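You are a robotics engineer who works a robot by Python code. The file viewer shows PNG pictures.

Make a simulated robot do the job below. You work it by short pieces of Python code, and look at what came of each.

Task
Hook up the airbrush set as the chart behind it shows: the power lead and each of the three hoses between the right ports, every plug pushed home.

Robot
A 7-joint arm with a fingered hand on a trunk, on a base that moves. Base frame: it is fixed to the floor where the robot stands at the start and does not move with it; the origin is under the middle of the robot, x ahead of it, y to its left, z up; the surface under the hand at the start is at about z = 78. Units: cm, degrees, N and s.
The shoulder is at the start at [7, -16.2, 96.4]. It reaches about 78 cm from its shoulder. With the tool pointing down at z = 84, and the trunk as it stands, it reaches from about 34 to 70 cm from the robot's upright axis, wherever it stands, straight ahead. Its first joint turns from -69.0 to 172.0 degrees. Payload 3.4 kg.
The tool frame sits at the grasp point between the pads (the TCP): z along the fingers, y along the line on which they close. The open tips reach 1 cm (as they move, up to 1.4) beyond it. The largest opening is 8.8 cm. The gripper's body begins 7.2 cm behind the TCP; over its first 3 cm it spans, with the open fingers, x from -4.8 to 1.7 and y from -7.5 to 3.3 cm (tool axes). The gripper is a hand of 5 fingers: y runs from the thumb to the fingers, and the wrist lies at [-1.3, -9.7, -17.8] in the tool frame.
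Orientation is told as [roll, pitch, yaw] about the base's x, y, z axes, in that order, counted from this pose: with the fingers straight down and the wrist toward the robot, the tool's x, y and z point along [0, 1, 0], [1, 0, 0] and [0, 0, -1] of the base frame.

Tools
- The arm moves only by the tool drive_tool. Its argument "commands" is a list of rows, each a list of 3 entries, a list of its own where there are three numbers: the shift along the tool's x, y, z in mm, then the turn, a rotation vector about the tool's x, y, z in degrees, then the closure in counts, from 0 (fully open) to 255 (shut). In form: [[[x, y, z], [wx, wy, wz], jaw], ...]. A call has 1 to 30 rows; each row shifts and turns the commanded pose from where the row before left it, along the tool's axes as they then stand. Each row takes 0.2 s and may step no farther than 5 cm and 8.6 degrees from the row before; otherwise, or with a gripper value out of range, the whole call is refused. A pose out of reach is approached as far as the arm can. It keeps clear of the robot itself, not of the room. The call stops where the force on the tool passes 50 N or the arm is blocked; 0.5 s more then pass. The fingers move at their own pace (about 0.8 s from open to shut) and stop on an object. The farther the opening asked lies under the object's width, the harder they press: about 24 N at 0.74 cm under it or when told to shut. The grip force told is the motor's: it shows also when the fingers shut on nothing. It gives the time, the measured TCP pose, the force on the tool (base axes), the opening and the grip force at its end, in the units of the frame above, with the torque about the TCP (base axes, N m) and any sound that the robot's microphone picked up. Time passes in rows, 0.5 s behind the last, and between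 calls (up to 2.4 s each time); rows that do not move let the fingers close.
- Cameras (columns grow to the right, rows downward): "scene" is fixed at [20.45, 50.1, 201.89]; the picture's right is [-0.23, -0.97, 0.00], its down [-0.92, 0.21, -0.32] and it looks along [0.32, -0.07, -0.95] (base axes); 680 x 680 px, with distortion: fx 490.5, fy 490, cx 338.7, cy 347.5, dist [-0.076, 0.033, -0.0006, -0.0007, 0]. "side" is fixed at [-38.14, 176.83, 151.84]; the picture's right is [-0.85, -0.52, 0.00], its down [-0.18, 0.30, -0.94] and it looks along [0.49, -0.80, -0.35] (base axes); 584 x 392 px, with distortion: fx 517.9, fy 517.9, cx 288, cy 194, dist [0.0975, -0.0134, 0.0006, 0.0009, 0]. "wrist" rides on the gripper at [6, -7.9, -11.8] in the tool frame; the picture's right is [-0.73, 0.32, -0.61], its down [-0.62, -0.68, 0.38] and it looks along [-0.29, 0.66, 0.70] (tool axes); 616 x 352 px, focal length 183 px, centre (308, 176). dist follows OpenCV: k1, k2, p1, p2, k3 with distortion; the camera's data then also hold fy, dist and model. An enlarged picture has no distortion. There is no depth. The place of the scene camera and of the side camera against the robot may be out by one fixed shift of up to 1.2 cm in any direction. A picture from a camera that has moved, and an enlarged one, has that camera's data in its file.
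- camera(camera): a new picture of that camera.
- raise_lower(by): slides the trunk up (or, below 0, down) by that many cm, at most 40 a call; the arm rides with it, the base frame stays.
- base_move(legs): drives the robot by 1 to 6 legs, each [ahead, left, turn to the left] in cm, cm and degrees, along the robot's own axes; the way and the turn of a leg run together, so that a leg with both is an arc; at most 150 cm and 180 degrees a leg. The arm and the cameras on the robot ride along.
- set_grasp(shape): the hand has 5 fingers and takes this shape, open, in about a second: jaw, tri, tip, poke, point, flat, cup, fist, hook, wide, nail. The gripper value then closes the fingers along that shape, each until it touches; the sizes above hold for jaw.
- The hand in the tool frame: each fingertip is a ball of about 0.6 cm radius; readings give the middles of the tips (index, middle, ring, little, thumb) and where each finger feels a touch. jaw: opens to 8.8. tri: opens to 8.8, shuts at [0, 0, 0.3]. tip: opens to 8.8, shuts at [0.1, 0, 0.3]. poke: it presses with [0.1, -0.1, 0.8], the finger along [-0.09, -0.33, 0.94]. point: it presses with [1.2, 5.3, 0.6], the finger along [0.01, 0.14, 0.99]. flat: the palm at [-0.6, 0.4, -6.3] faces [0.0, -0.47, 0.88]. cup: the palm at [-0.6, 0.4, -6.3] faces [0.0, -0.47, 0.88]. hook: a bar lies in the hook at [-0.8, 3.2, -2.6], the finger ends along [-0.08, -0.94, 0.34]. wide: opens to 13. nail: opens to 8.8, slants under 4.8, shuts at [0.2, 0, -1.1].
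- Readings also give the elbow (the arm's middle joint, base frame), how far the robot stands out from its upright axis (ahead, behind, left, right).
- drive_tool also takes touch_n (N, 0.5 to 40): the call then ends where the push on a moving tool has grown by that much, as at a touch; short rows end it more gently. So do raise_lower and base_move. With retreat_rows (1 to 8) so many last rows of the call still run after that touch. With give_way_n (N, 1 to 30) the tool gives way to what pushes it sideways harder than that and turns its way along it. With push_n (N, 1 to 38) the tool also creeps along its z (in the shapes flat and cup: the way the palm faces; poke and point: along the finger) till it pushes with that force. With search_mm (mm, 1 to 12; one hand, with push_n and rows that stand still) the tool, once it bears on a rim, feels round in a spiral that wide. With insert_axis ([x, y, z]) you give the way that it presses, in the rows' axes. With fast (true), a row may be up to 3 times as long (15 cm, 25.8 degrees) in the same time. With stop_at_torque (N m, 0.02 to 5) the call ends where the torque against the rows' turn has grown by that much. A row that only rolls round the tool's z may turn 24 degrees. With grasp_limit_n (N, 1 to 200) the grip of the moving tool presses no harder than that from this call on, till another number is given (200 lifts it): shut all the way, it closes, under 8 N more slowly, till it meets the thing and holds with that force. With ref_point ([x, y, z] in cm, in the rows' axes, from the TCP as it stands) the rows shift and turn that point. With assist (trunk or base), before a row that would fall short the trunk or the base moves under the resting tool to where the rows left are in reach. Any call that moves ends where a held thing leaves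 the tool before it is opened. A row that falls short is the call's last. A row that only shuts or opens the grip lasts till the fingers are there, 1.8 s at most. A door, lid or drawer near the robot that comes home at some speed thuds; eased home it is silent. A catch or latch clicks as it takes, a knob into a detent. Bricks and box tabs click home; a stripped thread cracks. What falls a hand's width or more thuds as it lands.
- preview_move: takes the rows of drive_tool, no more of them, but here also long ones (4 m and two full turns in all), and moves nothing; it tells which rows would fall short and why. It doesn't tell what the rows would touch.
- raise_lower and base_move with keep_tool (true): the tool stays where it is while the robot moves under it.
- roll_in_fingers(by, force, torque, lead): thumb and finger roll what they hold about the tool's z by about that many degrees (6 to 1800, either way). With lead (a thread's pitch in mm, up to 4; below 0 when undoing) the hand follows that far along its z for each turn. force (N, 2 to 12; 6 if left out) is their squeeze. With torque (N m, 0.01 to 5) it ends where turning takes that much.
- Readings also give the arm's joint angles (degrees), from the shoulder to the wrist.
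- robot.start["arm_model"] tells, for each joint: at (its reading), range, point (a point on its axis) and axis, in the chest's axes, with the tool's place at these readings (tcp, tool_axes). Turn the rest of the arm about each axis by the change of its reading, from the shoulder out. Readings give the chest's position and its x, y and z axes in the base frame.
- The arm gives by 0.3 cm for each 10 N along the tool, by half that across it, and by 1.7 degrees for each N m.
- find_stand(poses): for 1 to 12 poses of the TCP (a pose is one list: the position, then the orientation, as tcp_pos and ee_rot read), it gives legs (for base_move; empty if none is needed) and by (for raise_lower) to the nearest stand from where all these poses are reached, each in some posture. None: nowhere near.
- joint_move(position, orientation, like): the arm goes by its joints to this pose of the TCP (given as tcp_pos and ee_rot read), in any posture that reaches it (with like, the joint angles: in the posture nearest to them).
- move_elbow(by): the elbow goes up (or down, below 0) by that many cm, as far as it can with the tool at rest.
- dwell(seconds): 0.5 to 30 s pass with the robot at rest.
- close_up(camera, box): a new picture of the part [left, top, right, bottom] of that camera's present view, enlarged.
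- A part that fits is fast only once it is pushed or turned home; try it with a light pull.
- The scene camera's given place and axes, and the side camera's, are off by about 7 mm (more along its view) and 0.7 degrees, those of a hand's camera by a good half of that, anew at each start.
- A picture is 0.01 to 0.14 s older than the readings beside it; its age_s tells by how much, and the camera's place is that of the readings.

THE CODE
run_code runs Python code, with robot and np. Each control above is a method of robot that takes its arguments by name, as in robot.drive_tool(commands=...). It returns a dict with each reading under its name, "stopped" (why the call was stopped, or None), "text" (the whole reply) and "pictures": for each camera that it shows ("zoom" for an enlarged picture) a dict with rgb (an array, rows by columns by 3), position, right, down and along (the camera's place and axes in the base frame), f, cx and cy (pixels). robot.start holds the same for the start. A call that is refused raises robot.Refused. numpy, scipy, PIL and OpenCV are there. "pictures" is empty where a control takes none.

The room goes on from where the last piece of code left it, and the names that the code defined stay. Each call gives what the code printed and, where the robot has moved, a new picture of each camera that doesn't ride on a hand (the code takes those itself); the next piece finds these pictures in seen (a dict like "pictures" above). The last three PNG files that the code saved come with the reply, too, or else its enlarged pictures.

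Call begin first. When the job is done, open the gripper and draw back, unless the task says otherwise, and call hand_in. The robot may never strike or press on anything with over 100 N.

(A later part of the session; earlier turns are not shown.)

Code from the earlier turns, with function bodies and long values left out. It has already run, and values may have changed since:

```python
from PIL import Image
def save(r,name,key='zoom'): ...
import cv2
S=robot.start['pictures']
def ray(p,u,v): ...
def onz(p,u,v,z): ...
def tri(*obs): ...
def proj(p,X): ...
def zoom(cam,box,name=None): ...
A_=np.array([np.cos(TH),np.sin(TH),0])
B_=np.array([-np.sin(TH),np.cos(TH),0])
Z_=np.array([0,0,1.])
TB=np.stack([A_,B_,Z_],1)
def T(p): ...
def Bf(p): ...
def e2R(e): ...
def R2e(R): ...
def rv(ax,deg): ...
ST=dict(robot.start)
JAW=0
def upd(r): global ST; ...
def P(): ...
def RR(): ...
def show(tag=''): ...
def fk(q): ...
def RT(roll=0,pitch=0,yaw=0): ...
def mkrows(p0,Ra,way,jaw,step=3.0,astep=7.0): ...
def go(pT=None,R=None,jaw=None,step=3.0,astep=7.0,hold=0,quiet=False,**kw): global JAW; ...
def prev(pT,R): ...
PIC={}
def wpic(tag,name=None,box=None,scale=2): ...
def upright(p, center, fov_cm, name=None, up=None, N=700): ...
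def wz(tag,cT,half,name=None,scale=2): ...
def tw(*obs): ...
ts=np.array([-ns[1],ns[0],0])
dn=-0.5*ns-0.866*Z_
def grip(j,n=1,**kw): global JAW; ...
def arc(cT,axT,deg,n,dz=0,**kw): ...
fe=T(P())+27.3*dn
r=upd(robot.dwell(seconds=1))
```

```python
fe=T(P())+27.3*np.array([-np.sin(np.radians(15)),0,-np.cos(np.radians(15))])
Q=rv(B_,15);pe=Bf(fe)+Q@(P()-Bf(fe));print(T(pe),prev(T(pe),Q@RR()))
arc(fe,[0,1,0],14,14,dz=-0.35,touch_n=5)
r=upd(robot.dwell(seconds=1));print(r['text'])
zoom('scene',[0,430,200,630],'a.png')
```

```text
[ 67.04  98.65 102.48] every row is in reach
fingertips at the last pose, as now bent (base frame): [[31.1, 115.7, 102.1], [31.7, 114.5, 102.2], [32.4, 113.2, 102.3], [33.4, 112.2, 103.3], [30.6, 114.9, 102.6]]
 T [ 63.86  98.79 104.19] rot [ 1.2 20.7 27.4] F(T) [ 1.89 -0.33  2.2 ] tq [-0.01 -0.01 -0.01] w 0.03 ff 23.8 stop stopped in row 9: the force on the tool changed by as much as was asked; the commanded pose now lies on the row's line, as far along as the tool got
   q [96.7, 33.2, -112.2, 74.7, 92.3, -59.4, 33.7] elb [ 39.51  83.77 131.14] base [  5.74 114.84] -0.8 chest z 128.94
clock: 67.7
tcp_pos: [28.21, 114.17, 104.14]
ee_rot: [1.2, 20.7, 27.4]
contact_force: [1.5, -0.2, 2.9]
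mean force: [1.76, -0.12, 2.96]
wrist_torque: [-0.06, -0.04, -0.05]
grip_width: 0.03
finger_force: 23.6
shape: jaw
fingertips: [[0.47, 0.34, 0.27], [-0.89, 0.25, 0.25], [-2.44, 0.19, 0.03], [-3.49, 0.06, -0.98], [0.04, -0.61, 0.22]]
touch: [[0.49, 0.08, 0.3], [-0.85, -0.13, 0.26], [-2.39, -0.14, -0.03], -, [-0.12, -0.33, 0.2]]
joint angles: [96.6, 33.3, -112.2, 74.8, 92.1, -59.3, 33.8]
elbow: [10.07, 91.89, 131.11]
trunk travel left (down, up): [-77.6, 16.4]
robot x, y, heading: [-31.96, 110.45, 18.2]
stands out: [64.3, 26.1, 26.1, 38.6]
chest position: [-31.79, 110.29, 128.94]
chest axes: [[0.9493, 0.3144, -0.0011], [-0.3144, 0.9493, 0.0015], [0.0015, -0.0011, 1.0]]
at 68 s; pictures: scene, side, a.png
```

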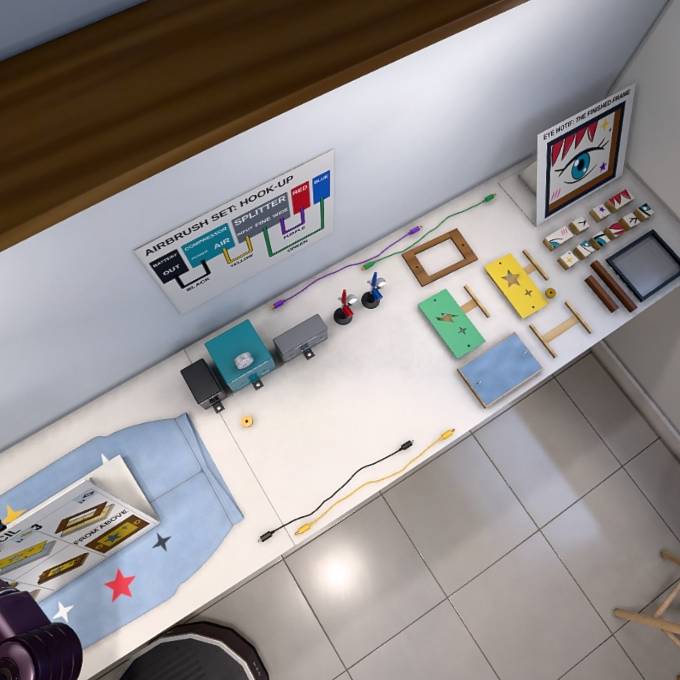

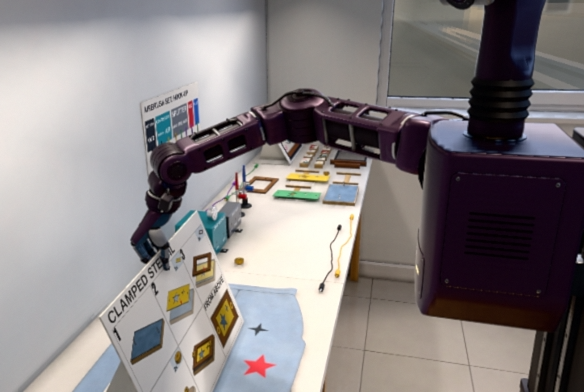

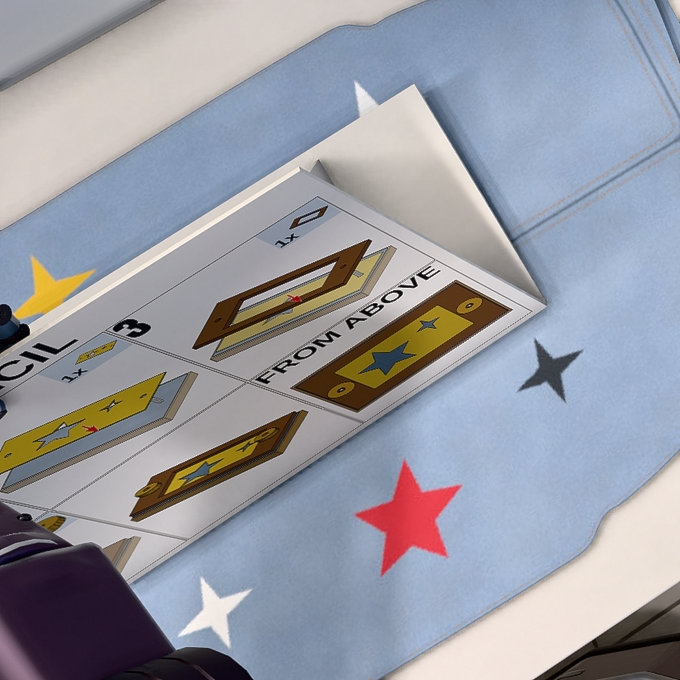

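```python
z=zoom('scene',[0,430,200,630])
e1,e2=T(onz(z,547,303,78.5)),T(onz(z,128,584,78.5));print(e1,e2)
p=T(P());fa=np.interp(p[1],[e1[1],e2[1]],[e1[0],e2[0]])-0.6;print(fa,np.degrees(np.arctan2(p[0]-fa,p[2]-78.5)))
L=np.hypot(p[0]-fa,p[2]-78.5);print(L)
for ang in (21,25,28,30):
    tgt=[fa+(L+0.15)*np.sin(np.radians(ang)),p[1],78.5+(L+0.15)*np.cos(np.radians(ang))]
    go(tgt,RT(1,21,8),step=0.3,touch_n=5,hold=2)
    if ST['stopped']: break
```

```text
[56.58 78.24 78.5 ] [ 55.3  111.19  78.5 ]
55.18567938680808 18.657594581626057
27.06219097308962
 T [ 64.91  98.76 103.81] rot [ 1.  21.3 26.8] F(T) [ 1.76 -0.71  1.9 ] tq [-0.02  0.04  0.02] w 0.03 ff 23.8 stop None
   q [95.4, 31.2, -111.5, 70.0, 93.4, -60.1, 31.4] elb [ 40.19  84.28 130.62] base [  5.74 114.84] -0.8 chest z 128.94
 T [ 66.62  98.76 103.06] rot [ 1.1 21.3 27. ] F(T) [ 0.5 -0.7 -0.1] tq [0.01 0.05 0.05] w 0.03 ff 23.9 stop None
   q [93.0, 27.9, -109.9, 61.9, 95.0, -60.4, 26.4] elb [ 41.4   86.09 129.82] base [  5.74 114.84] -0.8 chest z 128.94
 T [ 68.    98.75 102.57] rot [ 1.3 20.9 27.5] F(T) [ 1.29 -0.55  0.2 ] tq [0.03 0.08 0.08] w 0.03 ff 24.3 stop None
   q [91.1, 25.4, -108.5, 55.6, 96.1, -60.1, 22.0] elb [ 41.29  87.48 128.54] base [  5.74 114.84] -0.8 chest z 128.94
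 T [ 68.73  98.73 102.34] rot [ 0.8 20.9 26.9] F(T) [-0.08 -2.09  0.8 ] tq [0.06 0.08 0.08] w 0.03 ff 24.2 stop stopped in row 6: the force on the tool changed by as much as was asked; the commanded pose now lies on the row's line, as far along as the tool got
   q [90.0, 23.2, -107.9, 50.7, 96.6, -60.8, 19.7] elb [ 41.66  88.43 128.07] base [  5.74 114.84] -0.8 chest z 128.94
at 74 s; pictures: scene, side, 092_zoom.png
```

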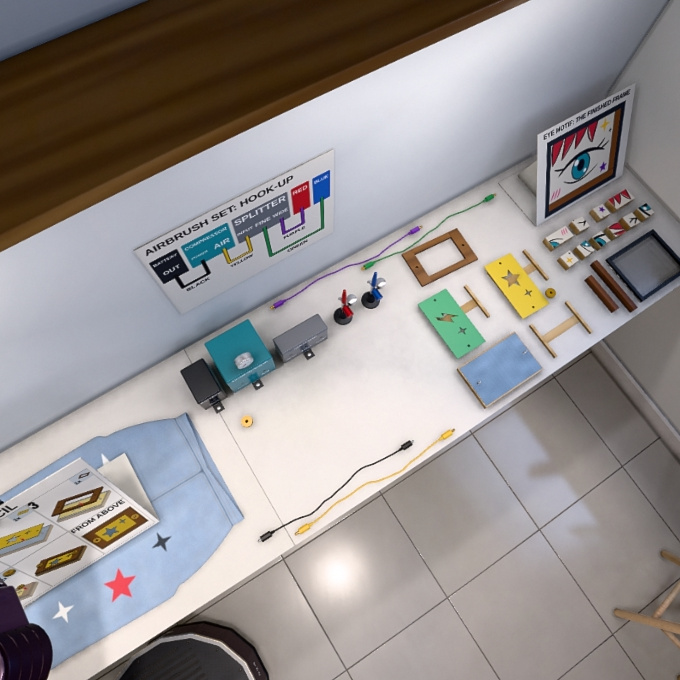

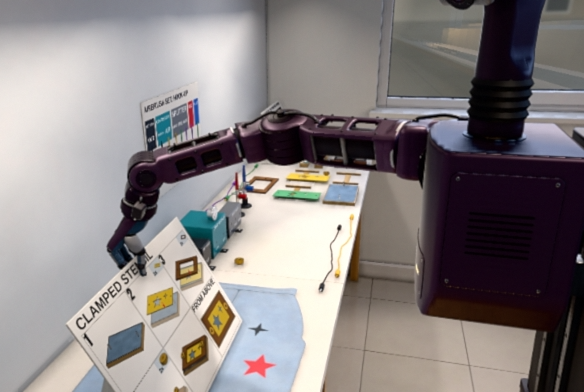

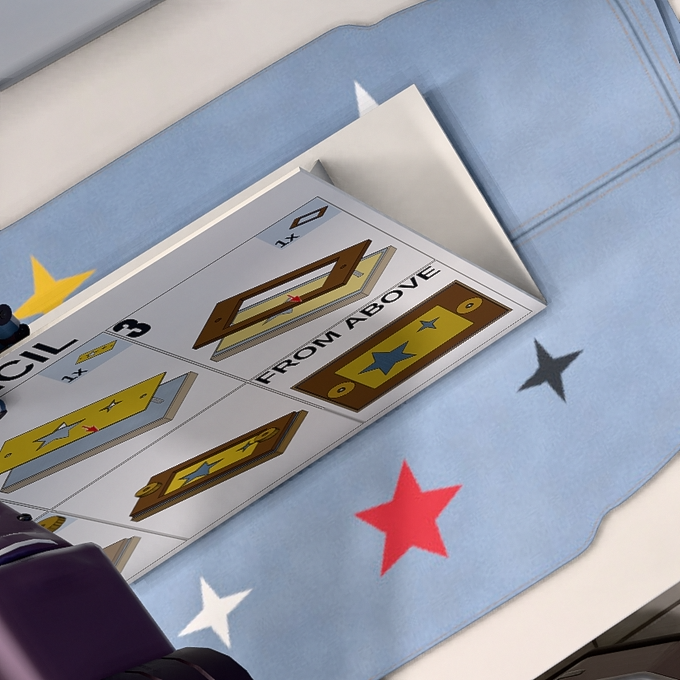

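```python
grip(225);grip(200);grip(120)
SIGN_PARK=(P().copy(),RR().copy(),list(ST['joint angles']),list(ST['robot x, y, heading']))
go(T(P())+[1.0,0,4],RT(0,12,6),step=0.8,touch_n=4)
go(T(P())+[-2,0,6],RT(0,0,0),step=1.5)
SG1=zoom('scene',[0,430,200,630],'a.png')
```

```text
T [ 68.72  98.75 102.3 ] rot [ 0.6 20.8 26.9] F(T) [0.45 0.69 0.1 ] tq [-0.01  0.01  0.05] w 1.01 ff 0.0 stop None
   q [90.1, 23.4, -108.0, 51.3, 96.3, -60.5, 20.2] elb [ 41.91  88.38 128.18] base [  5.74 114.85] -0.8 chest z 129.04
   mean force: [0.19, -0.53, 0.25]
   fingertips: [[0.46, 1.09, 0.38], [-0.92, 1.05, 0.31], [-2.34, 1.12, 0.01], [-3.54, 1.3, -1.04], [-0.01, -1.25, 0.26]]
 T [ 68.72  98.75 102.3 ] rot [ 0.6 20.8 26.9] F(T) [ 0.15 -1.11 -0.8 ] tq [-0.02  0.02  0.  ] w 1.75 ff 0.1 stop None
   q [90.1, 23.4, -108.0, 51.3, 96.3, -60.5, 20.2] elb [ 41.91  88.38 128.18] base [  5.74 114.84] -0.8 chest z 129.04
   mean force: [-0.17, -0.26, 0.0]
   fingertips: [[0.48, 1.47, 0.32], [-0.85, 1.46, 0.29], [-2.2, 1.66, 0.05], [-3.62, 1.69, -1.06], [0.01, -1.6, 0.26]]
 T [ 68.72  98.75 102.3 ] rot [ 0.6 20.8 26.9] F(T) [-0.71 -1.45  0.7 ] tq [-0.01 -0.03 -0.02] w 4.59 ff 0.1 stop None
   q [90.1, 23.4, -108.0, 51.3, 96.3, -60.5, 20.2] elb [ 41.91  88.38 128.18] base [  5.74 114.84] -0.8 chest z 129.04
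   mean force: [-0.15, 0.06, -0.16]
   fingertips: [[0.5, 2.89, 0.26], [-0.89, 2.92, 0.3], [-2.34, 2.99, -0.05], [-3.61, 3.15, -0.97], [0.06, -2.99, 0.28]]
 T [ 69.78  98.72 106.17] rot [ 0. 12. 25.] F(T) [ 0.25 -0.19  0.9 ] tq [-0.01 -0.01 -0.01] w 4.59 ff 0.1 stop None
   q [95.4, 28.8, -108.8, 63.7, 88.3, -55.6, 31.6] elb [ 41.01  85.62 130.63] base [  5.74 114.84] -0.8 chest z 129.04
 T [ 67.69  98.91 112.4 ] rot [ 0.1 -0.1 18.9] F(T) [0.04 0.73 0.  ] tq [-0.01  0.03  0.  ] w 4.59 ff 0.0 stop None
   q [106.0, 37.5, -112.7, 86.9, 71.9, -54.3, 58.2] elb [ 37.66  81.51 135.01] base [  5.74 114.84] -0.8 chest z 128.7
at 81 s; pictures: scene, side, a.png
```

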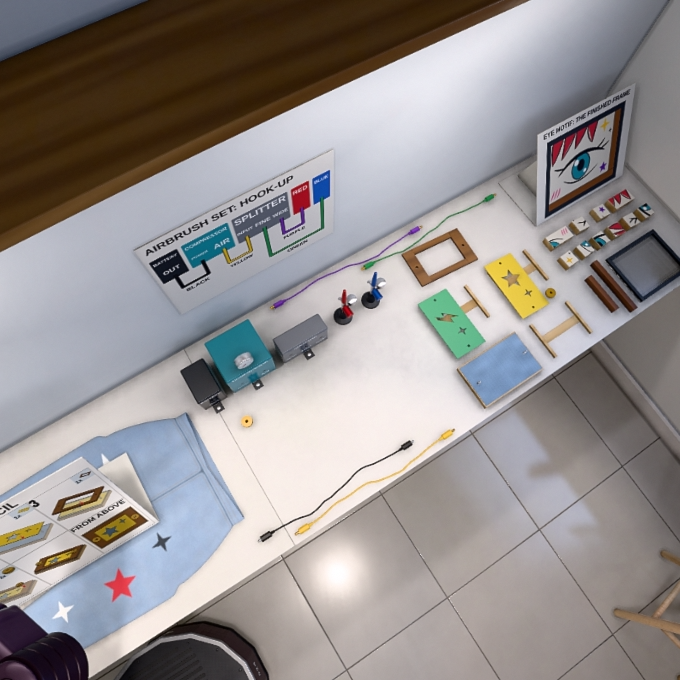

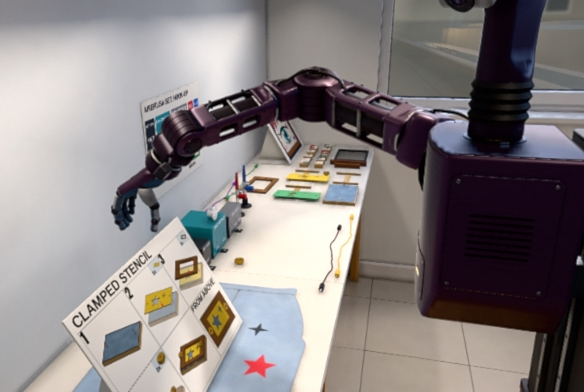

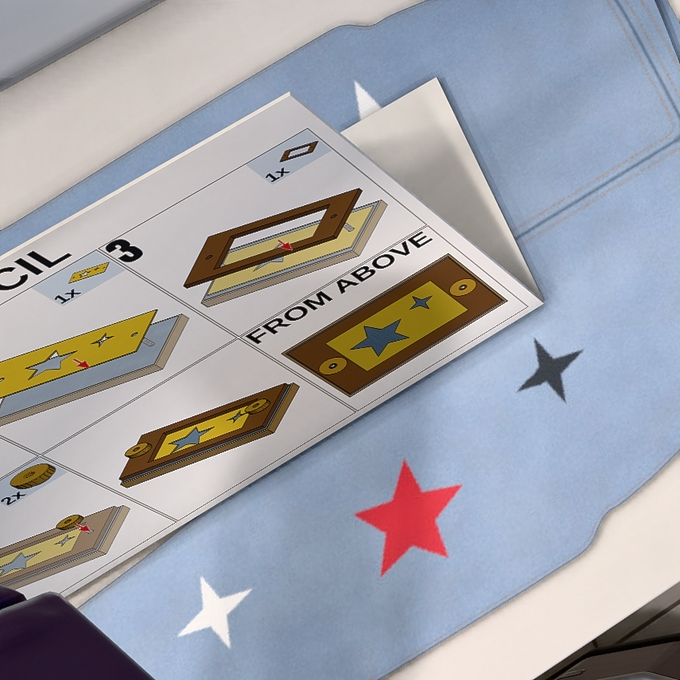

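```python
go([55,99,116],RT(0,0,0))
upd(robot.base_move(legs=[[-3,-70,0]]));show()
for sh in ['tip','nail','tri']:
    upd(robot.set_grasp(shape=sh));print(sh,ST['fingertips'],ST['grip_width'])
    grip(200);grip(255)
    if sh=='tri': wpic('t','a.png',[250,120,420,260])
    grip(0)
for uv in [(355,262),(327,386)]:
    o,d=ray(S['side'],*uv);o=T(o);d=T(d)
    print([o+d*(a-o[0])/d[0] for a in (37,39,41)])
zoom('side',[290,220,400,392],'b.png')
```

```text
T [ 55.03  98.76 115.98] rot [ 0.1  0.  19. ] F(T) [-0.22  0.29  0.3 ] tq [ 0.01 -0.    0.03] w 4.59 ff 0.0 stop None
   q [116.0, 52.5, -111.9, 121.8, 66.8, -67.8, 74.7] elb [ 31.56  75.51 136.97] base [  5.74 114.84] -0.8 chest z 128.95
 T [ 51.52  28.52 116.  ] rot [ 0.3  0.  19.4] F(T) [ 0.47 -0.48 -0.2 ] tq [-0.06  0.02 -0.02] w 4.59 ff 0.0 stop None
   q [116.0, 52.5, -111.9, 121.6, 67.0, -67.8, 74.5] elb [ 28.31   5.25 137.04] base [ 2.36 44.29] -0.3 chest z 128.87
tip [[-0.03, 4.76, 0.32], [-0.83, -0.35, -3.56], [-2.14, -0.6, -4.48], [-3.11, -0.76, -4.81], [0.06, -5.01, 0.24]] 8.4
 T [ 51.61  28.63 115.87] rot [ 0.2  0.  19.4] F(T) [-0.22 -0.35 -0.5 ] tq [0.02 0.   0.01] w 1.76 ff 0.0 stop None
   q [116.0, 52.4, -111.9, 121.6, 67.0, -67.8, 74.5] elb [ 28.31   5.25 137.04] base [ 2.36 44.29] -0.3 chest z 128.8
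   mean force: [-0.03, 0.08, -0.03]
   fingertips: [[-0.01, 1.56, 0.22], [-0.66, -0.27, -3.91], [-2.11, -0.6, -4.61], [-3.0, -0.71, -5.23], [0.0, -1.68, 0.34]]
 T [ 51.61  28.63 115.87] rot [ 0.2  0.  19.4] F(T) [ 0.38  0.19 -0.4 ] tq [-0.    0.02 -0.02] w 0.0 ff 23.7 stop None
   q [116.0, 52.4, -111.9, 121.6, 67.0, -67.8, 74.5] elb [ 28.31   5.25 137.04] base [ 2.36 44.29] -0.3 chest z 128.8
   mean force: [-0.26, 0.08, 0.17]
   fingertips: [[0.13, 0.24, 0.33], [-0.62, -0.32, -4.13], [-2.05, -0.61, -4.86], [-3.08, -0.69, -5.31], [-0.21, -0.4, 0.24]]
 T [ 51.61  28.63 115.87] rot [ 0.2  0.  19.4] F(T) [-0.49 -1.1   0.6 ] tq [-0.02  0.01  0.03] w 7.72 ff 0.1 stop None
   q [116.0, 52.4, -111.9, 121.6, 67.0, -67.8, 74.5] elb [ 28.31   5.25 137.04] base [ 2.36 44.29] -0.3 chest z 128.8
   mean force: [-0.07, -0.07, -0.06]
   fingertips: [[0.02, 4.82, 0.13], [-0.76, -0.33, -3.81], [-2.04, -0.63, -4.68], [-2.95, -0.7, -5.11], [-0.06, -5.11, 0.08]]
nail [[0.02, 4.82, 0.13], [-0.76, -0.33, -3.81], [-2.04, -0.63, -4.68], [-2.95, -0.7, -5.11], [-0.06, -5.11, 0.08]] 7.72
 T [ 51.61  28.63 115.87] rot [ 0.2  0.  19.4] F(T) [ 0.41 -0.04 -0.7 ] tq [-0.02 -0.02  0.01] w 1.89 ff 0.1 stop None
   q [116.0, 52.4, -111.9, 121.6, 67.0, -67.8, 74.5] elb [ 28.31   5.25 137.04] base [ 2.36 44.29] -0.3 chest z 128.8
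   mean force: [-0.07, -0.08, 0.1]
   fingertips: [[0.18, 1.61, -0.98], [-0.79, -0.25, -4.04], [-2.1, -0.57, -4.74], [-3.1, -0.75, -5.18], [0.22, -1.62, -1.05]]
 T [ 51.61  28.63 115.87] rot [ 0.2  0.  19.4] F(T) [ 0.8   0.47 -0.7 ] tq [ 0.01 -0.   -0.03] w 0.0 ff 23.8 stop None
   q [116.0, 52.4, -111.9, 121.6, 67.0, -67.8, 74.5] elb [ 28.31   5.25 137.04] base [ 2.36 44.29] -0.3 chest z 128.8
   mean force: [0.0, -0.11, -0.05]
   fingertips: [[0.35, 0.32, -1.12], [-0.79, -0.25, -4.04], [-2.1, -0.57, -4.74], [-3.1, -0.75, -5.18], [0.2, -0.54, -1.17]]
 T [ 51.61  28.63 115.87] rot [ 0.2  0.  19.4] F(T) [ 0.15 -0.48  0.1 ] tq [ 0.01 -0.04  0.  ] w 7.93 ff 0.0 stop None
   q [116.0, 52.4, -111.9, 121.6, 67.0, -67.8, 74.5] elb [ 28.31   5.25 137.04] base [ 2.36 44.29] -0.3 chest z 128.8
   mean force: [-0.04, -0.09, 0.06]
   fingertips: [[0.09, 4.65, 0.32], [-0.71, -0.29, -3.87], [-2.1, -0.57, -4.74], [-3.1, -0.75, -5.18], [0.09, -5.1, 0.03]]
tri [[0.68, 4.9, 0.17], [-0.62, 4.74, 0.41], [-2.1, -0.57, -4.74], [-3.1, -0.75, -5.18], [0.09, -5.1, 0.03]] 8.02
 T [ 51.61  28.63 115.87] rot [ 0.2  0.  19.4] F(T) [ 0.19 -0.07  0.3 ] tq [-0.   -0.04  0.02] w 1.94 ff 0.0 stop None
   q [116.0, 52.4, -111.9, 121.6, 67.0, -67.8, 74.5] elb [ 28.31   5.25 137.04] base [ 2.36 44.29] -0.3 chest z 128.8
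   mean force: [0.11, -0.01, 0.09]
   fingertips: [[0.72, 1.39, 0.27], [-0.71, 1.38, 0.23], [-2.1, -0.57, -4.74], [-3.1, -0.75, -5.18], [-0.04, -1.33, 0.24]]
 T [ 51.61  28.63 115.87] rot [ 0.2  0.  19.4] F(T) [-0.1  -0.28  0.  ] tq [-0.01  0.01 -0.05] w 0.01 ff 23.9 stop None
   q [116.0, 52.4, -111.9, 121.6, 67.0, -67.8, 74.5] elb [ 28.31   5.25 137.04] base [ 2.36 44.29] -0.3 chest z 128.8
   mean force: [0.12, 0.01, 0.14]
   fingertips: [[0.71, -0.1, 0.13], [-0.82, -0.57, -0.19], [-2.12, -0.58, -4.89], [-3.03, -0.66, -5.42], [0.01, 1.0, -0.37]]
 T [ 51.61  28.63 115.87] rot [ 0.2  0.  19.4] F(T) [-0.42 -0.6  -1.2 ] tq [0.   0.   0.02] w 8.16 ff 0.1 stop None
   q [116.0, 52.4, -111.9, 121.6, 67.0, -67.8, 74.5] elb [ 28.31   5.25 137.04] base [ 2.36 44.29] -0.3 chest z 128.8
   mean force: [-0.08, -0.01, -0.02]
   fingertips: [[0.77, 4.98, 0.15], [-0.69, 4.96, 0.29], [-2.08, -0.59, -4.73], [-3.09, -0.78, -5.22], [0.02, -5.06, 0.09]]
[array([ 37.  , -31.56,  41.28]), array([ 39.  , -58.82,  27.  ]), array([ 41.  , -86.09,  12.73])]
[array([37.  , 56.76, 46.73]), array([39.  , 40.9 , 33.16]), array([41.  , 25.04, 19.59])]
at 116 s; pictures: scene, side, a.png, b.png
```

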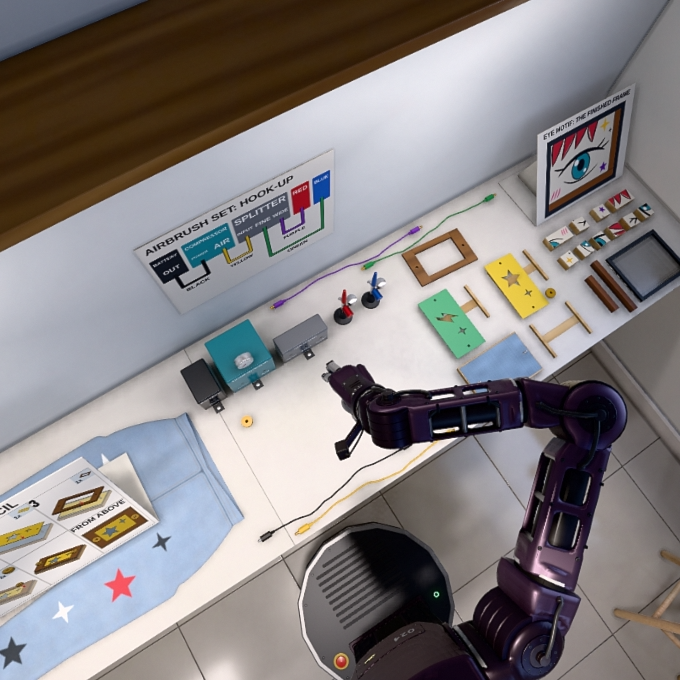

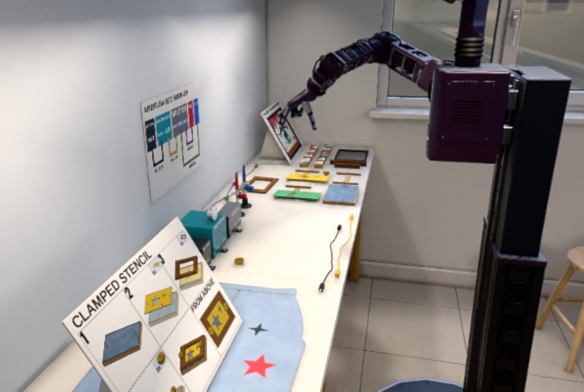

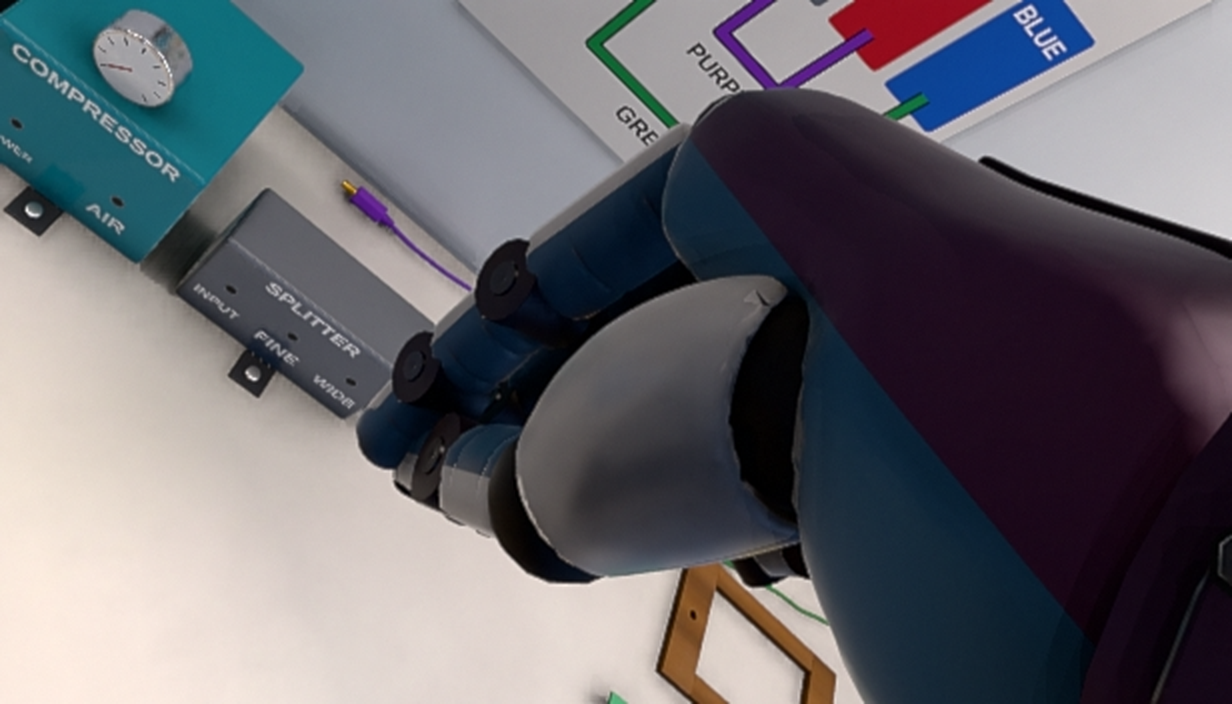

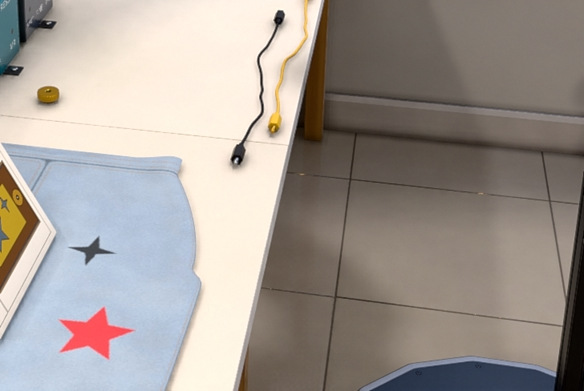

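```python
import time
upd(robot.base_move(legs=[[5,0,0]]));
upd(robot.raise_lower(by=-16));show()
go([60,36,90],RT(0,-15,0),jaw=200)
def rect(p,a,b0,b1,z0,z1,s=30):
    bb,zz=np.meshgrid(np.arange(b0,b1,-1/s),np.arange(z1,z0,-1/s))
    X=np.stack([np.full_like(bb,a),bb,zz],-1).reshape(-1,3)@TB.T
    uv=proj(p,X).reshape(bb.shape+(2,)).astype(np.float32)-0.5
    return cv2.remap(p['rgb'],uv[...,0],uv[...,1],cv2.INTER_CUBIC)
t0=time.time()
p=wz('c1',[74.3,42,83],75,'a.png');print(time.time()-t0)
Image.fromarray(rect(p,74.3,60,16,76,94)).save('b.png')
```

```text
T [ 56.62  28.7  100.03] rot [ 0.2  0.  19.5] F(T) [ 0.06 -0.44  0.7 ] tq [ 0.    0.03 -0.04] w 8.16 ff 0.1 stop None
   q [115.7, 52.5, -111.8, 121.7, 66.7, -67.8, 74.6] elb [ 33.25   5.12 121.3 ] base [ 7.08 44.32] -0.2 chest z 113.17
 T [59.98 36.11 90.02] rot [  0.1 -14.9  18.8] F(T) [-0.09  0.03 -0.2 ] tq [ 0.02 -0.01 -0.01] w 2.06 ff 0.0 stop None
   q [96.0, 37.5, -114.9, 120.5, 27.9, -72.3, 102.8] elb [ 39.87  11.26 114.44] base [ 7.08 44.32] -0.2 chest z 112.8
1.484328269958496
at 124 s; pictures: scene, side, a.png, b.png
```

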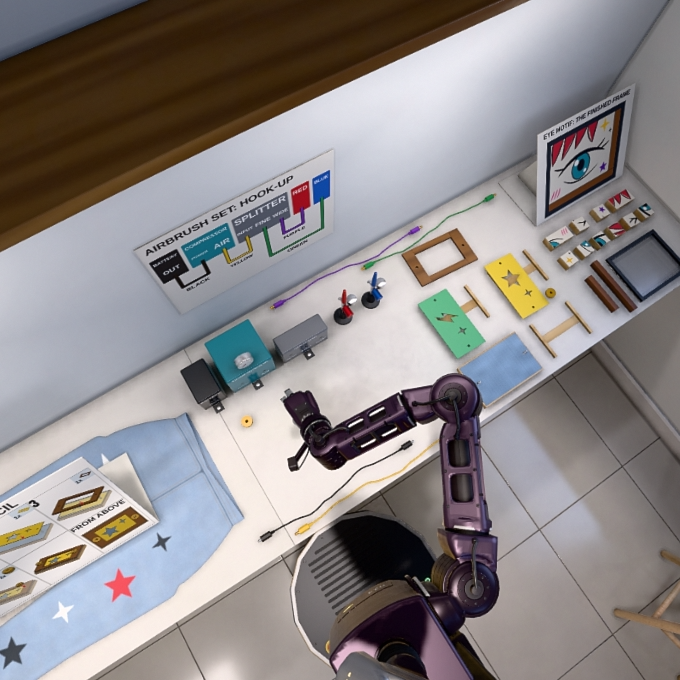

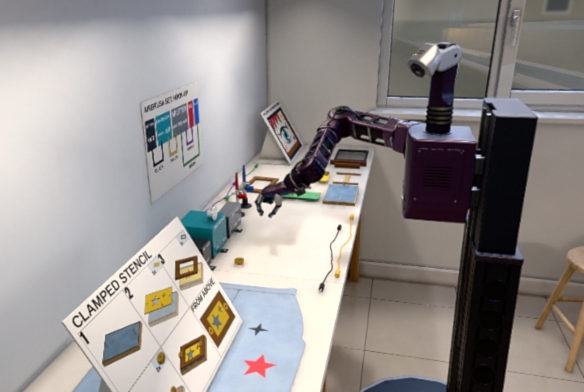

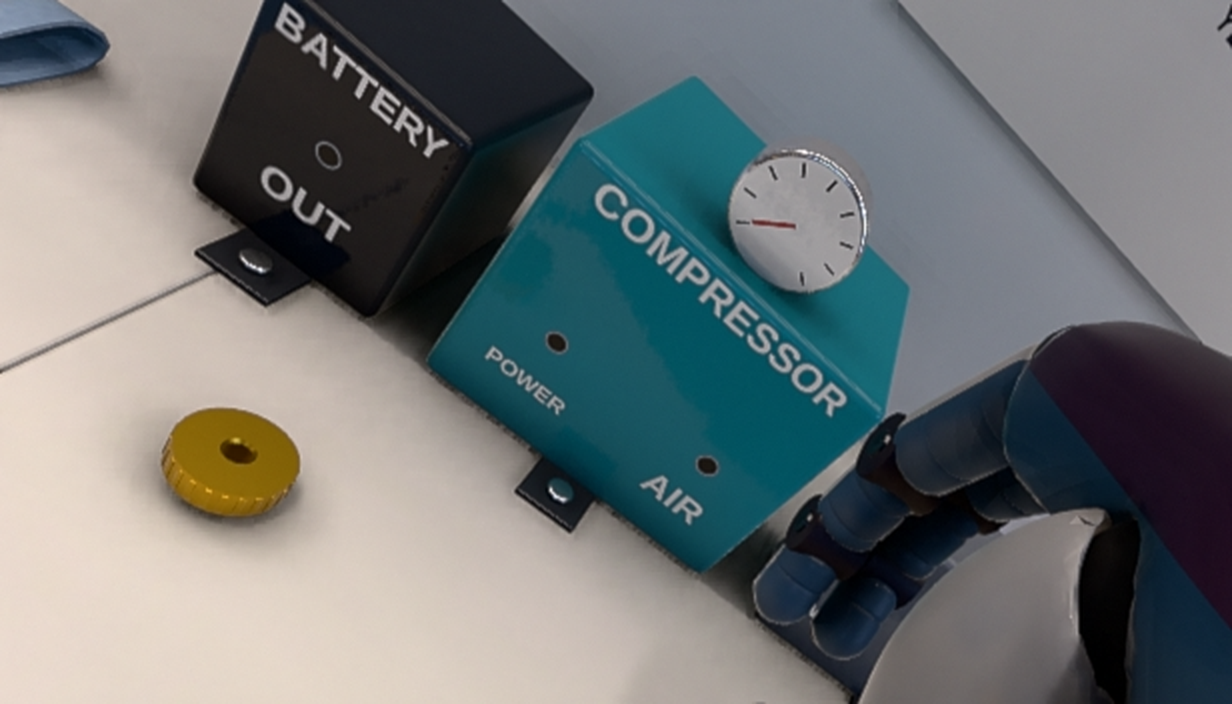

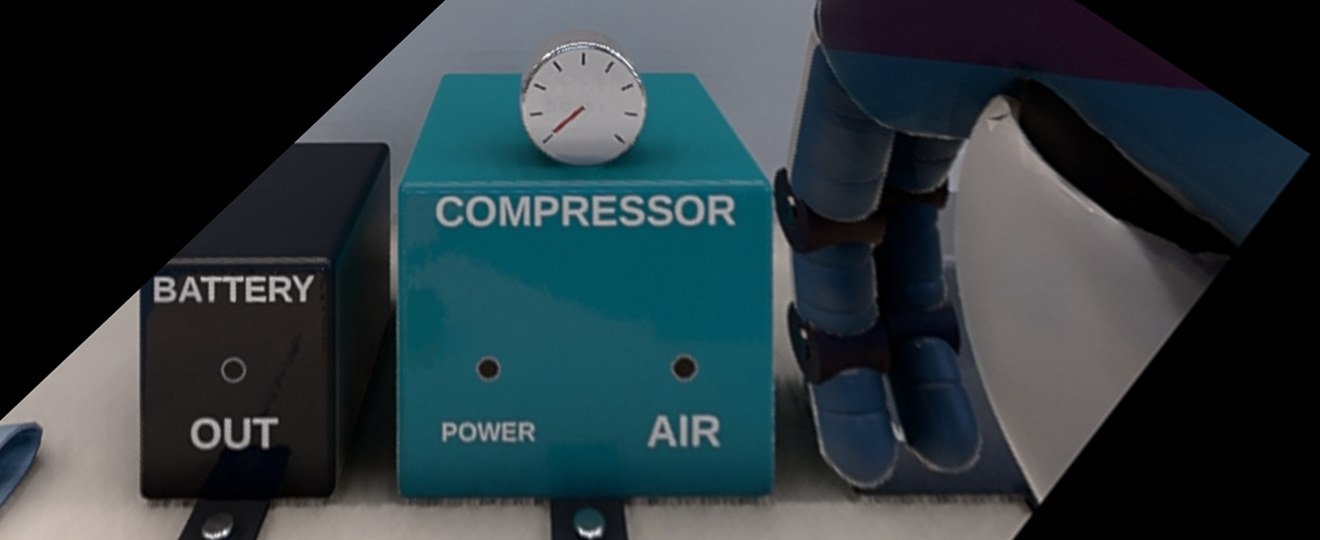

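```python
PORT0={'OUT':[74.3,52.2,81.7],'POWER':[74.3,43.7,81.7],'AIR':[74.3,37.2,81.7],'INPUT':[74.3,29.4,81.7],'FINE':[74.3,25.2,81.7],'WIDE':[74.3,21.0,81.7],'RED':[74.0,11.3,85.0],'BLUE':[74.0,2.3,85.0]}
CAM_T=np.array([6,-7.9,-11.8])
pw=PIC['c1'];print(pw['R'].T@(np.array(pw['position'])-pw['tcp']))
VIEWS=[]
def capture():
    full=robot.camera(camera='wrist')['pictures']['wrist']
    V=dict(tcp=P(),R=RR(),full=full,z={})
    for k,X in PORT0.items():
        Xb=Bf(X);d=Xb-np.array(full['position'])
        if d@np.array(full['along'])<3 or np.linalg.norm(d)>42: continue
        if (d@A_)/np.linalg.norm(d)<0.3: continue
        u,v=proj(full,Xb)
        if not(12<u<604 and 12<v<340): continue
        if u>282 and v>135+0.0*(u-282) and not (v>262 and u<420): continue
        l=np.clip(u-52,0,616-104);t=np.clip(v-30,0,352-60)
        V['z'][k]=robot.close_up(camera='wrist',box=[int(l),int(t),int(l)+104,int(t)+60])['pictures']['zoom']
    VIEWS.append(V);print(len(VIEWS)-1,list(V['z']))
capture()
for pT,R in [([62,22,89],RT(0,-15,0)),([62,10,90],RT(0,-20,0)),([62,-2,92],RT(0,-10,0)),([62,6,92],RT(0,-10,45)),([62,26,88],RT(0,-10,45)),([62,44,88],RT(0,10,30))]:
    tx=prev(pT,R)
    if not tx.startswith('every'): print(pT,tx);continue
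    go(pT,R);capture()
```

```text
[  5.94  -7.83 -11.8 ]
0 ['OUT', 'POWER', 'AIR']
 T [62.22 21.85 88.99] rot [  0.2 -14.8  18.9] F(T) [ 0.07  0.51 -0.7 ] tq [0.04 0.02 0.  ] w 1.77 ff 0.0 stop None
   q [100.0, 58.8, -121.7, 114.3, 26.1, -49.0, 88.8] elb [ 32.24   3.03 114.52] base [ 7.08 44.32] -0.2 chest z 112.59
1 ['POWER', 'AIR', 'INPUT', 'FINE']
 T [61.8  10.02 90.02] rot [ -0.4 -20.   19.5] F(T) [ 0.92  0.53 -0.3 ] tq [ 0.01  0.03 -0.01] w 1.77 ff 0.0 stop None
   q [101.8, 75.0, -123.5, 106.7, 24.8, -29.6, 75.9] elb [ 24.76  -0.97 113.24] base [ 7.08 44.32] -0.2 chest z 112.87
2 ['AIR', 'INPUT', 'FINE', 'WIDE']
 T [61.87 -2.   91.94] rot [  0.  -10.3  19.2] F(T) [-0.36 -1.04  0.8 ] tq [0.02 0.02 0.02] w 1.8 ff 0.1 stop None
   q [109.1, 76.1, -124.4, 81.1, 93.0, -27.9, 5.2] elb [ 23.71  -1.06 114.18] base [ 7.08 44.32] -0.2 chest z 112.54
3 ['INPUT', 'FINE', 'WIDE', 'RED', 'BLUE']
 T [62.15  6.15 92.04] rot [  0.1 -10.2  63.7] F(T) [-0.32  0.   -0.7 ] tq [-0.03  0.02  0.01] w 1.8 ff 0.2 stop None
   q [91.2, 67.7, -102.6, 65.7, 138.1, -52.5, -66.0] elb [ 28.5    0.43 112.47] base [ 7.08 44.32] -0.2 chest z 112.54
4 ['INPUT', 'FINE']
 T [61.77 25.88 88.04] rot [  0.3 -10.1  63.9] F(T) [-0.72  0.36  0.  ] tq [-0.01  0.03  0.  ] w 1.8 ff 0.2 stop None
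   q [91.5, 56.6, -115.3, 94.9, 103.8, -19.8, -18.8] elb [ 33.1    3.76 114.61] base [ 7.08 44.32] -0.2 chest z 115.32
5 ['OUT', 'POWER', 'RED']
 T [62.17 44.1  87.87] rot [-0.2 10.1 48.8] F(T) [-0.86 -0.66 -0.2 ] tq [-0.   -0.01  0.  ] w 1.8 ff 0.0 stop None
   q [97.9, 19.7, -118.2, 87.4, 78.2, -44.5, 46.1] elb [ 43.86  19.74 118.11] base [ 7.08 44.32] -0.2 chest z 114.97
6 ['OUT', 'INPUT', 'FINE', 'WIDE']
at 134 s; pictures: scene, side, 169_zoom.png, 170_zoom.png, 171_zoom.png
```

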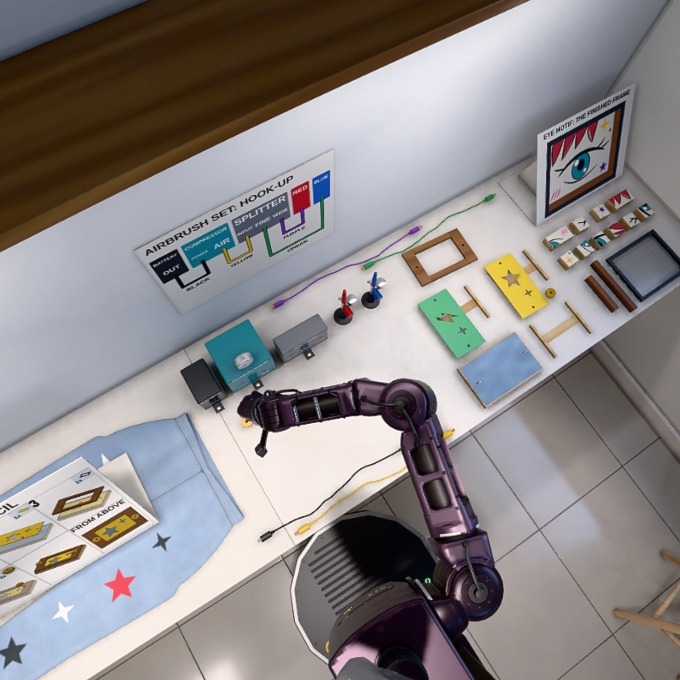

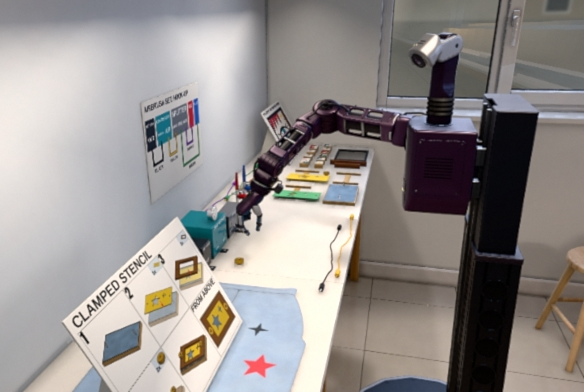

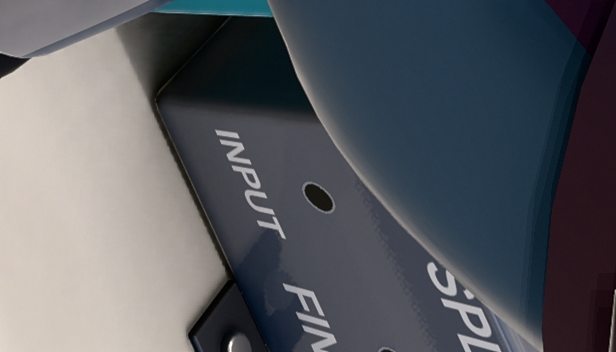

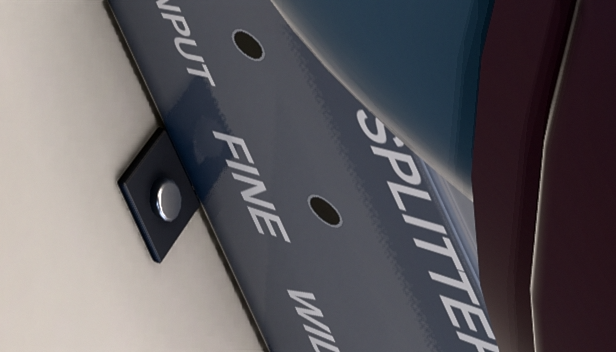

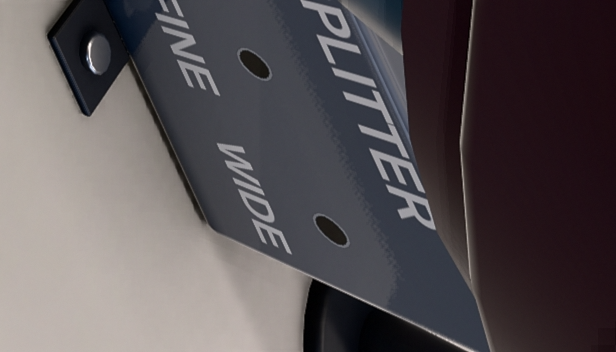

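```python
for pT,R in [([60,46,90],RT(0,0,-30)),([60,34,90],RT(0,10,-45)),([58,38,88],RT(0,25,-90)),([58,24,88],RT(0,25,-90)),([58,10,90],RT(0,30,-90)),([60,6,90],RT(0,10,-45)),([58,0,90],RT(-15,30,-90))]:
    tx=prev(pT,R)
    if not tx.startswith('every'): print(pT,tx);continue
    go(pT,R);capture()
```

```text
T [60.12 45.92 89.93] rot [ -0.3  -0.1 -11. ] F(T) [ 0.26  0.44 -0.3 ] tq [ 0.01 -0.04  0.03] w 1.8 ff 0.0 stop None
   q [104.1, 4.2, -123.5, 93.3, 69.0, -75.8, 124.9] elb [ 44.41  28.16 120.93] base [ 7.08 44.32] -0.2 chest z 114.96
7 ['OUT', 'POWER']
 T [60.04 33.95 89.84] rot [  0.5  10.1 -25.6] F(T) [0.32 0.63 0.1 ] tq [-0.01 -0.03 -0.01] w 1.8 ff 0.0 stop None
   q [109.3, 22.5, -128.2, 98.6, 78.4, -70.1, 122.3] elb [ 42.54  18.25 122.  ] base [ 7.08 44.32] -0.2 chest z 114.06
8 ['POWER', 'AIR', 'INPUT', 'FINE', 'WIDE', 'RED']
 T [57.98 38.03 88.03] rot [ -0.2  24.8 -71.3] F(T) [ 0.49  1.1  -0.1 ] tq [-0.08  0.06 -0.03] w 1.8 ff 0.1 stop None
   q [106.6, 18.9, -125.4, 90.6, 101.8, -72.0, 154.4] elb [ 43.51  20.35 120.39] base [ 7.08 44.32] -0.2 chest z 113.15
9 ['POWER', 'AIR', 'INPUT', 'FINE']
 T [57.83 24.08 88.13] rot [ -0.2  25.  -71. ] F(T) [-0.06  0.44 -1.  ] tq [ 0.    0.   -0.01] w 1.8 ff 0.0 stop None
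   q [109.6, 38.8, -130.5, 95.2, 95.8, -71.0, 140.5] elb [ 38.87  10.58 120.15] base [ 7.08 44.32] -0.2 chest z 113.35
10 ['INPUT', 'FINE', 'WIDE']
 T [58.22  9.91 89.86] rot [  0.1  30.  -70.9] F(T) [-0.16 -0.16  0.  ] tq [ 0.02 -0.02  0.03] w 1.8 ff 0.1 stop None
   q [110.6, 55.7, -129.9, 82.7, 98.1, -72.1, 112.2] elb [ 32.62   3.97 118.62] base [ 7.08 44.32] -0.2 chest z 113.54
11 ['WIDE', 'RED', 'BLUE']
 T [59.97  6.16 90.1 ] rot [  0.  10. -26.] F(T) [ 0.63 -0.01  0.6 ] tq [0.02 0.03 0.01] w 1.8 ff 0.1 stop None
   q [112.0, 60.7, -128.3, 90.6, 72.6, -64.2, 80.2] elb [ 30.78   2.39 117.49] base [ 7.08 44.32] -0.2 chest z 112.59
12 ['WIDE', 'RED', 'BLUE']
 T [57.81 -0.11 90.05] rot [-14.7  29.9 -71.1] F(T) [ 0.22 -0.29  0.6 ] tq [ 0.05 -0.01  0.  ] w 1.8 ff 0.2 stop None
   q [105.3, 45.0, -142.7, 44.5, 118.8, -81.0, 71.9] elb [ 36.94   7.61 116.7 ] base [ 7.08 44.32] -0.2 chest z 113.02
13 ['BLUE']
at 146 s; pictures: scene, side, 210_zoom.png, 211_zoom.png, 215_zoom.png
```

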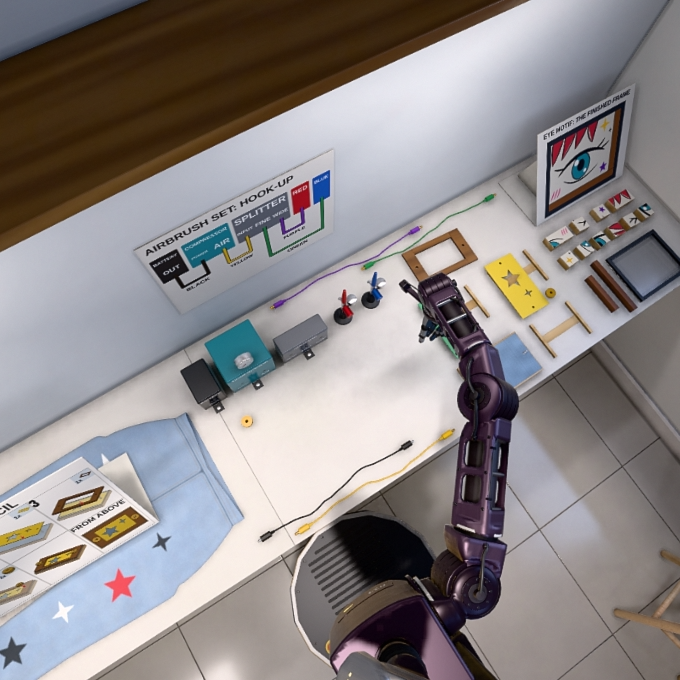

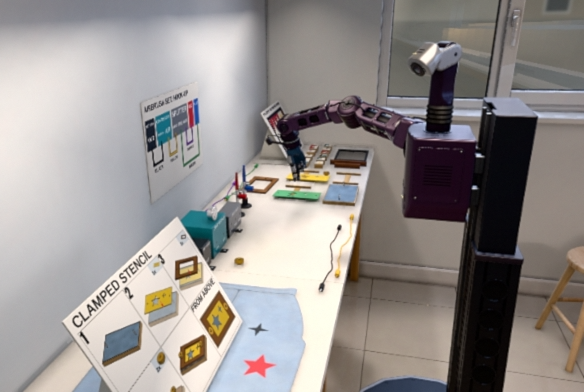

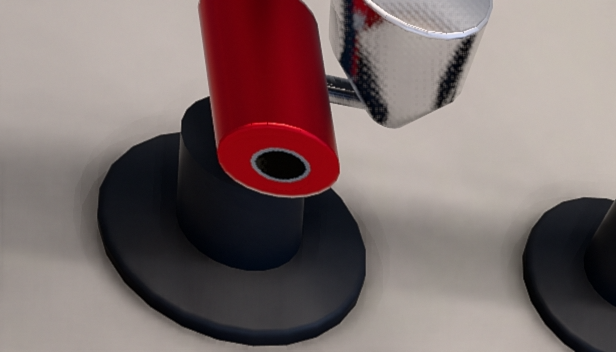

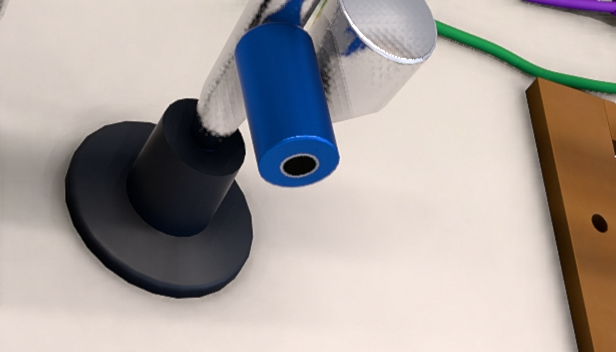

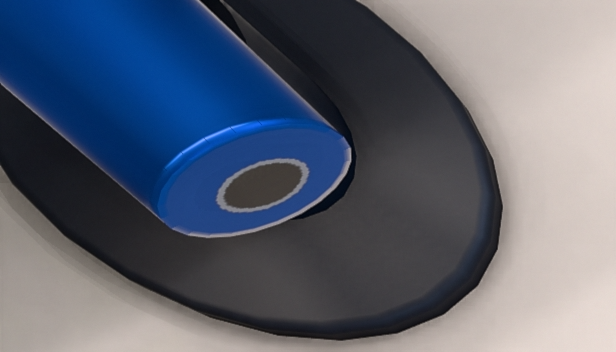

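```python
s=40;H=1.6
yy,xx=np.mgrid[-20:21,-20:21];rr=np.hypot(xx,yy)/s
tm=np.where(rr<0.33,0,np.where(rr<0.41,1.0,0.35)).astype(np.float32);tm=cv2.GaussianBlur(tm,(0,0),1)
def findhole(p,X):
    im=rect(p,X[0],X[1]+H,X[1]-H,X[2]-H,X[2]+H,s)[:128,:128]
    g=im.min(2).astype(np.float32)*0.5+im.mean(2).astype(np.float32)*0.5
    c=cv2.matchTemplate(g,tm,cv2.TM_CCOEFF_NORMED);i,j=np.unravel_index(c.argmax(),c.shape)
    def sub(a,b,c_): return 0.5*(a-c_)/(a-2*b+c_)
    di=sub(*c[i-1:i+2,j]) if 0<i<c.shape[0]-1 else 0;dj=sub(*c[i,j-1:j+2]) if 0<j<c.shape[1]-1 else 0
    x,y=j+dj+20,i+di+20
    Xh=np.array([X[0],X[1]+H-x/s,X[2]+H-y/s])
    im=im.copy();cv2.circle(im,(int(round(x)),int(round(y))),2,(255,255,0),-1)
    return Xh,float(c.max()),im
OBS=[];tiles=[]
for vi,V in enumerate(VIEWS):
    for k,p in V['z'].items():
        Xh,sc,im=findhole(p,PORT0[k]);cv2.putText(im,f'{vi}{k} {sc:.2f}',(2,12),0,0.4,(255,255,0),1);tiles.append(im)
        OBS.append((vi,k,proj(p,Bf(Xh)),sc,Xh))
while len(tiles)%10: tiles.append(np.zeros_like(tiles[0]))
Image.fromarray(np.vstack([np.hstack(tiles[i:i+10]) for i in range(0,len(tiles),10)])).save('a.png')
```

```text
at 146 s; pictures: a.png
```

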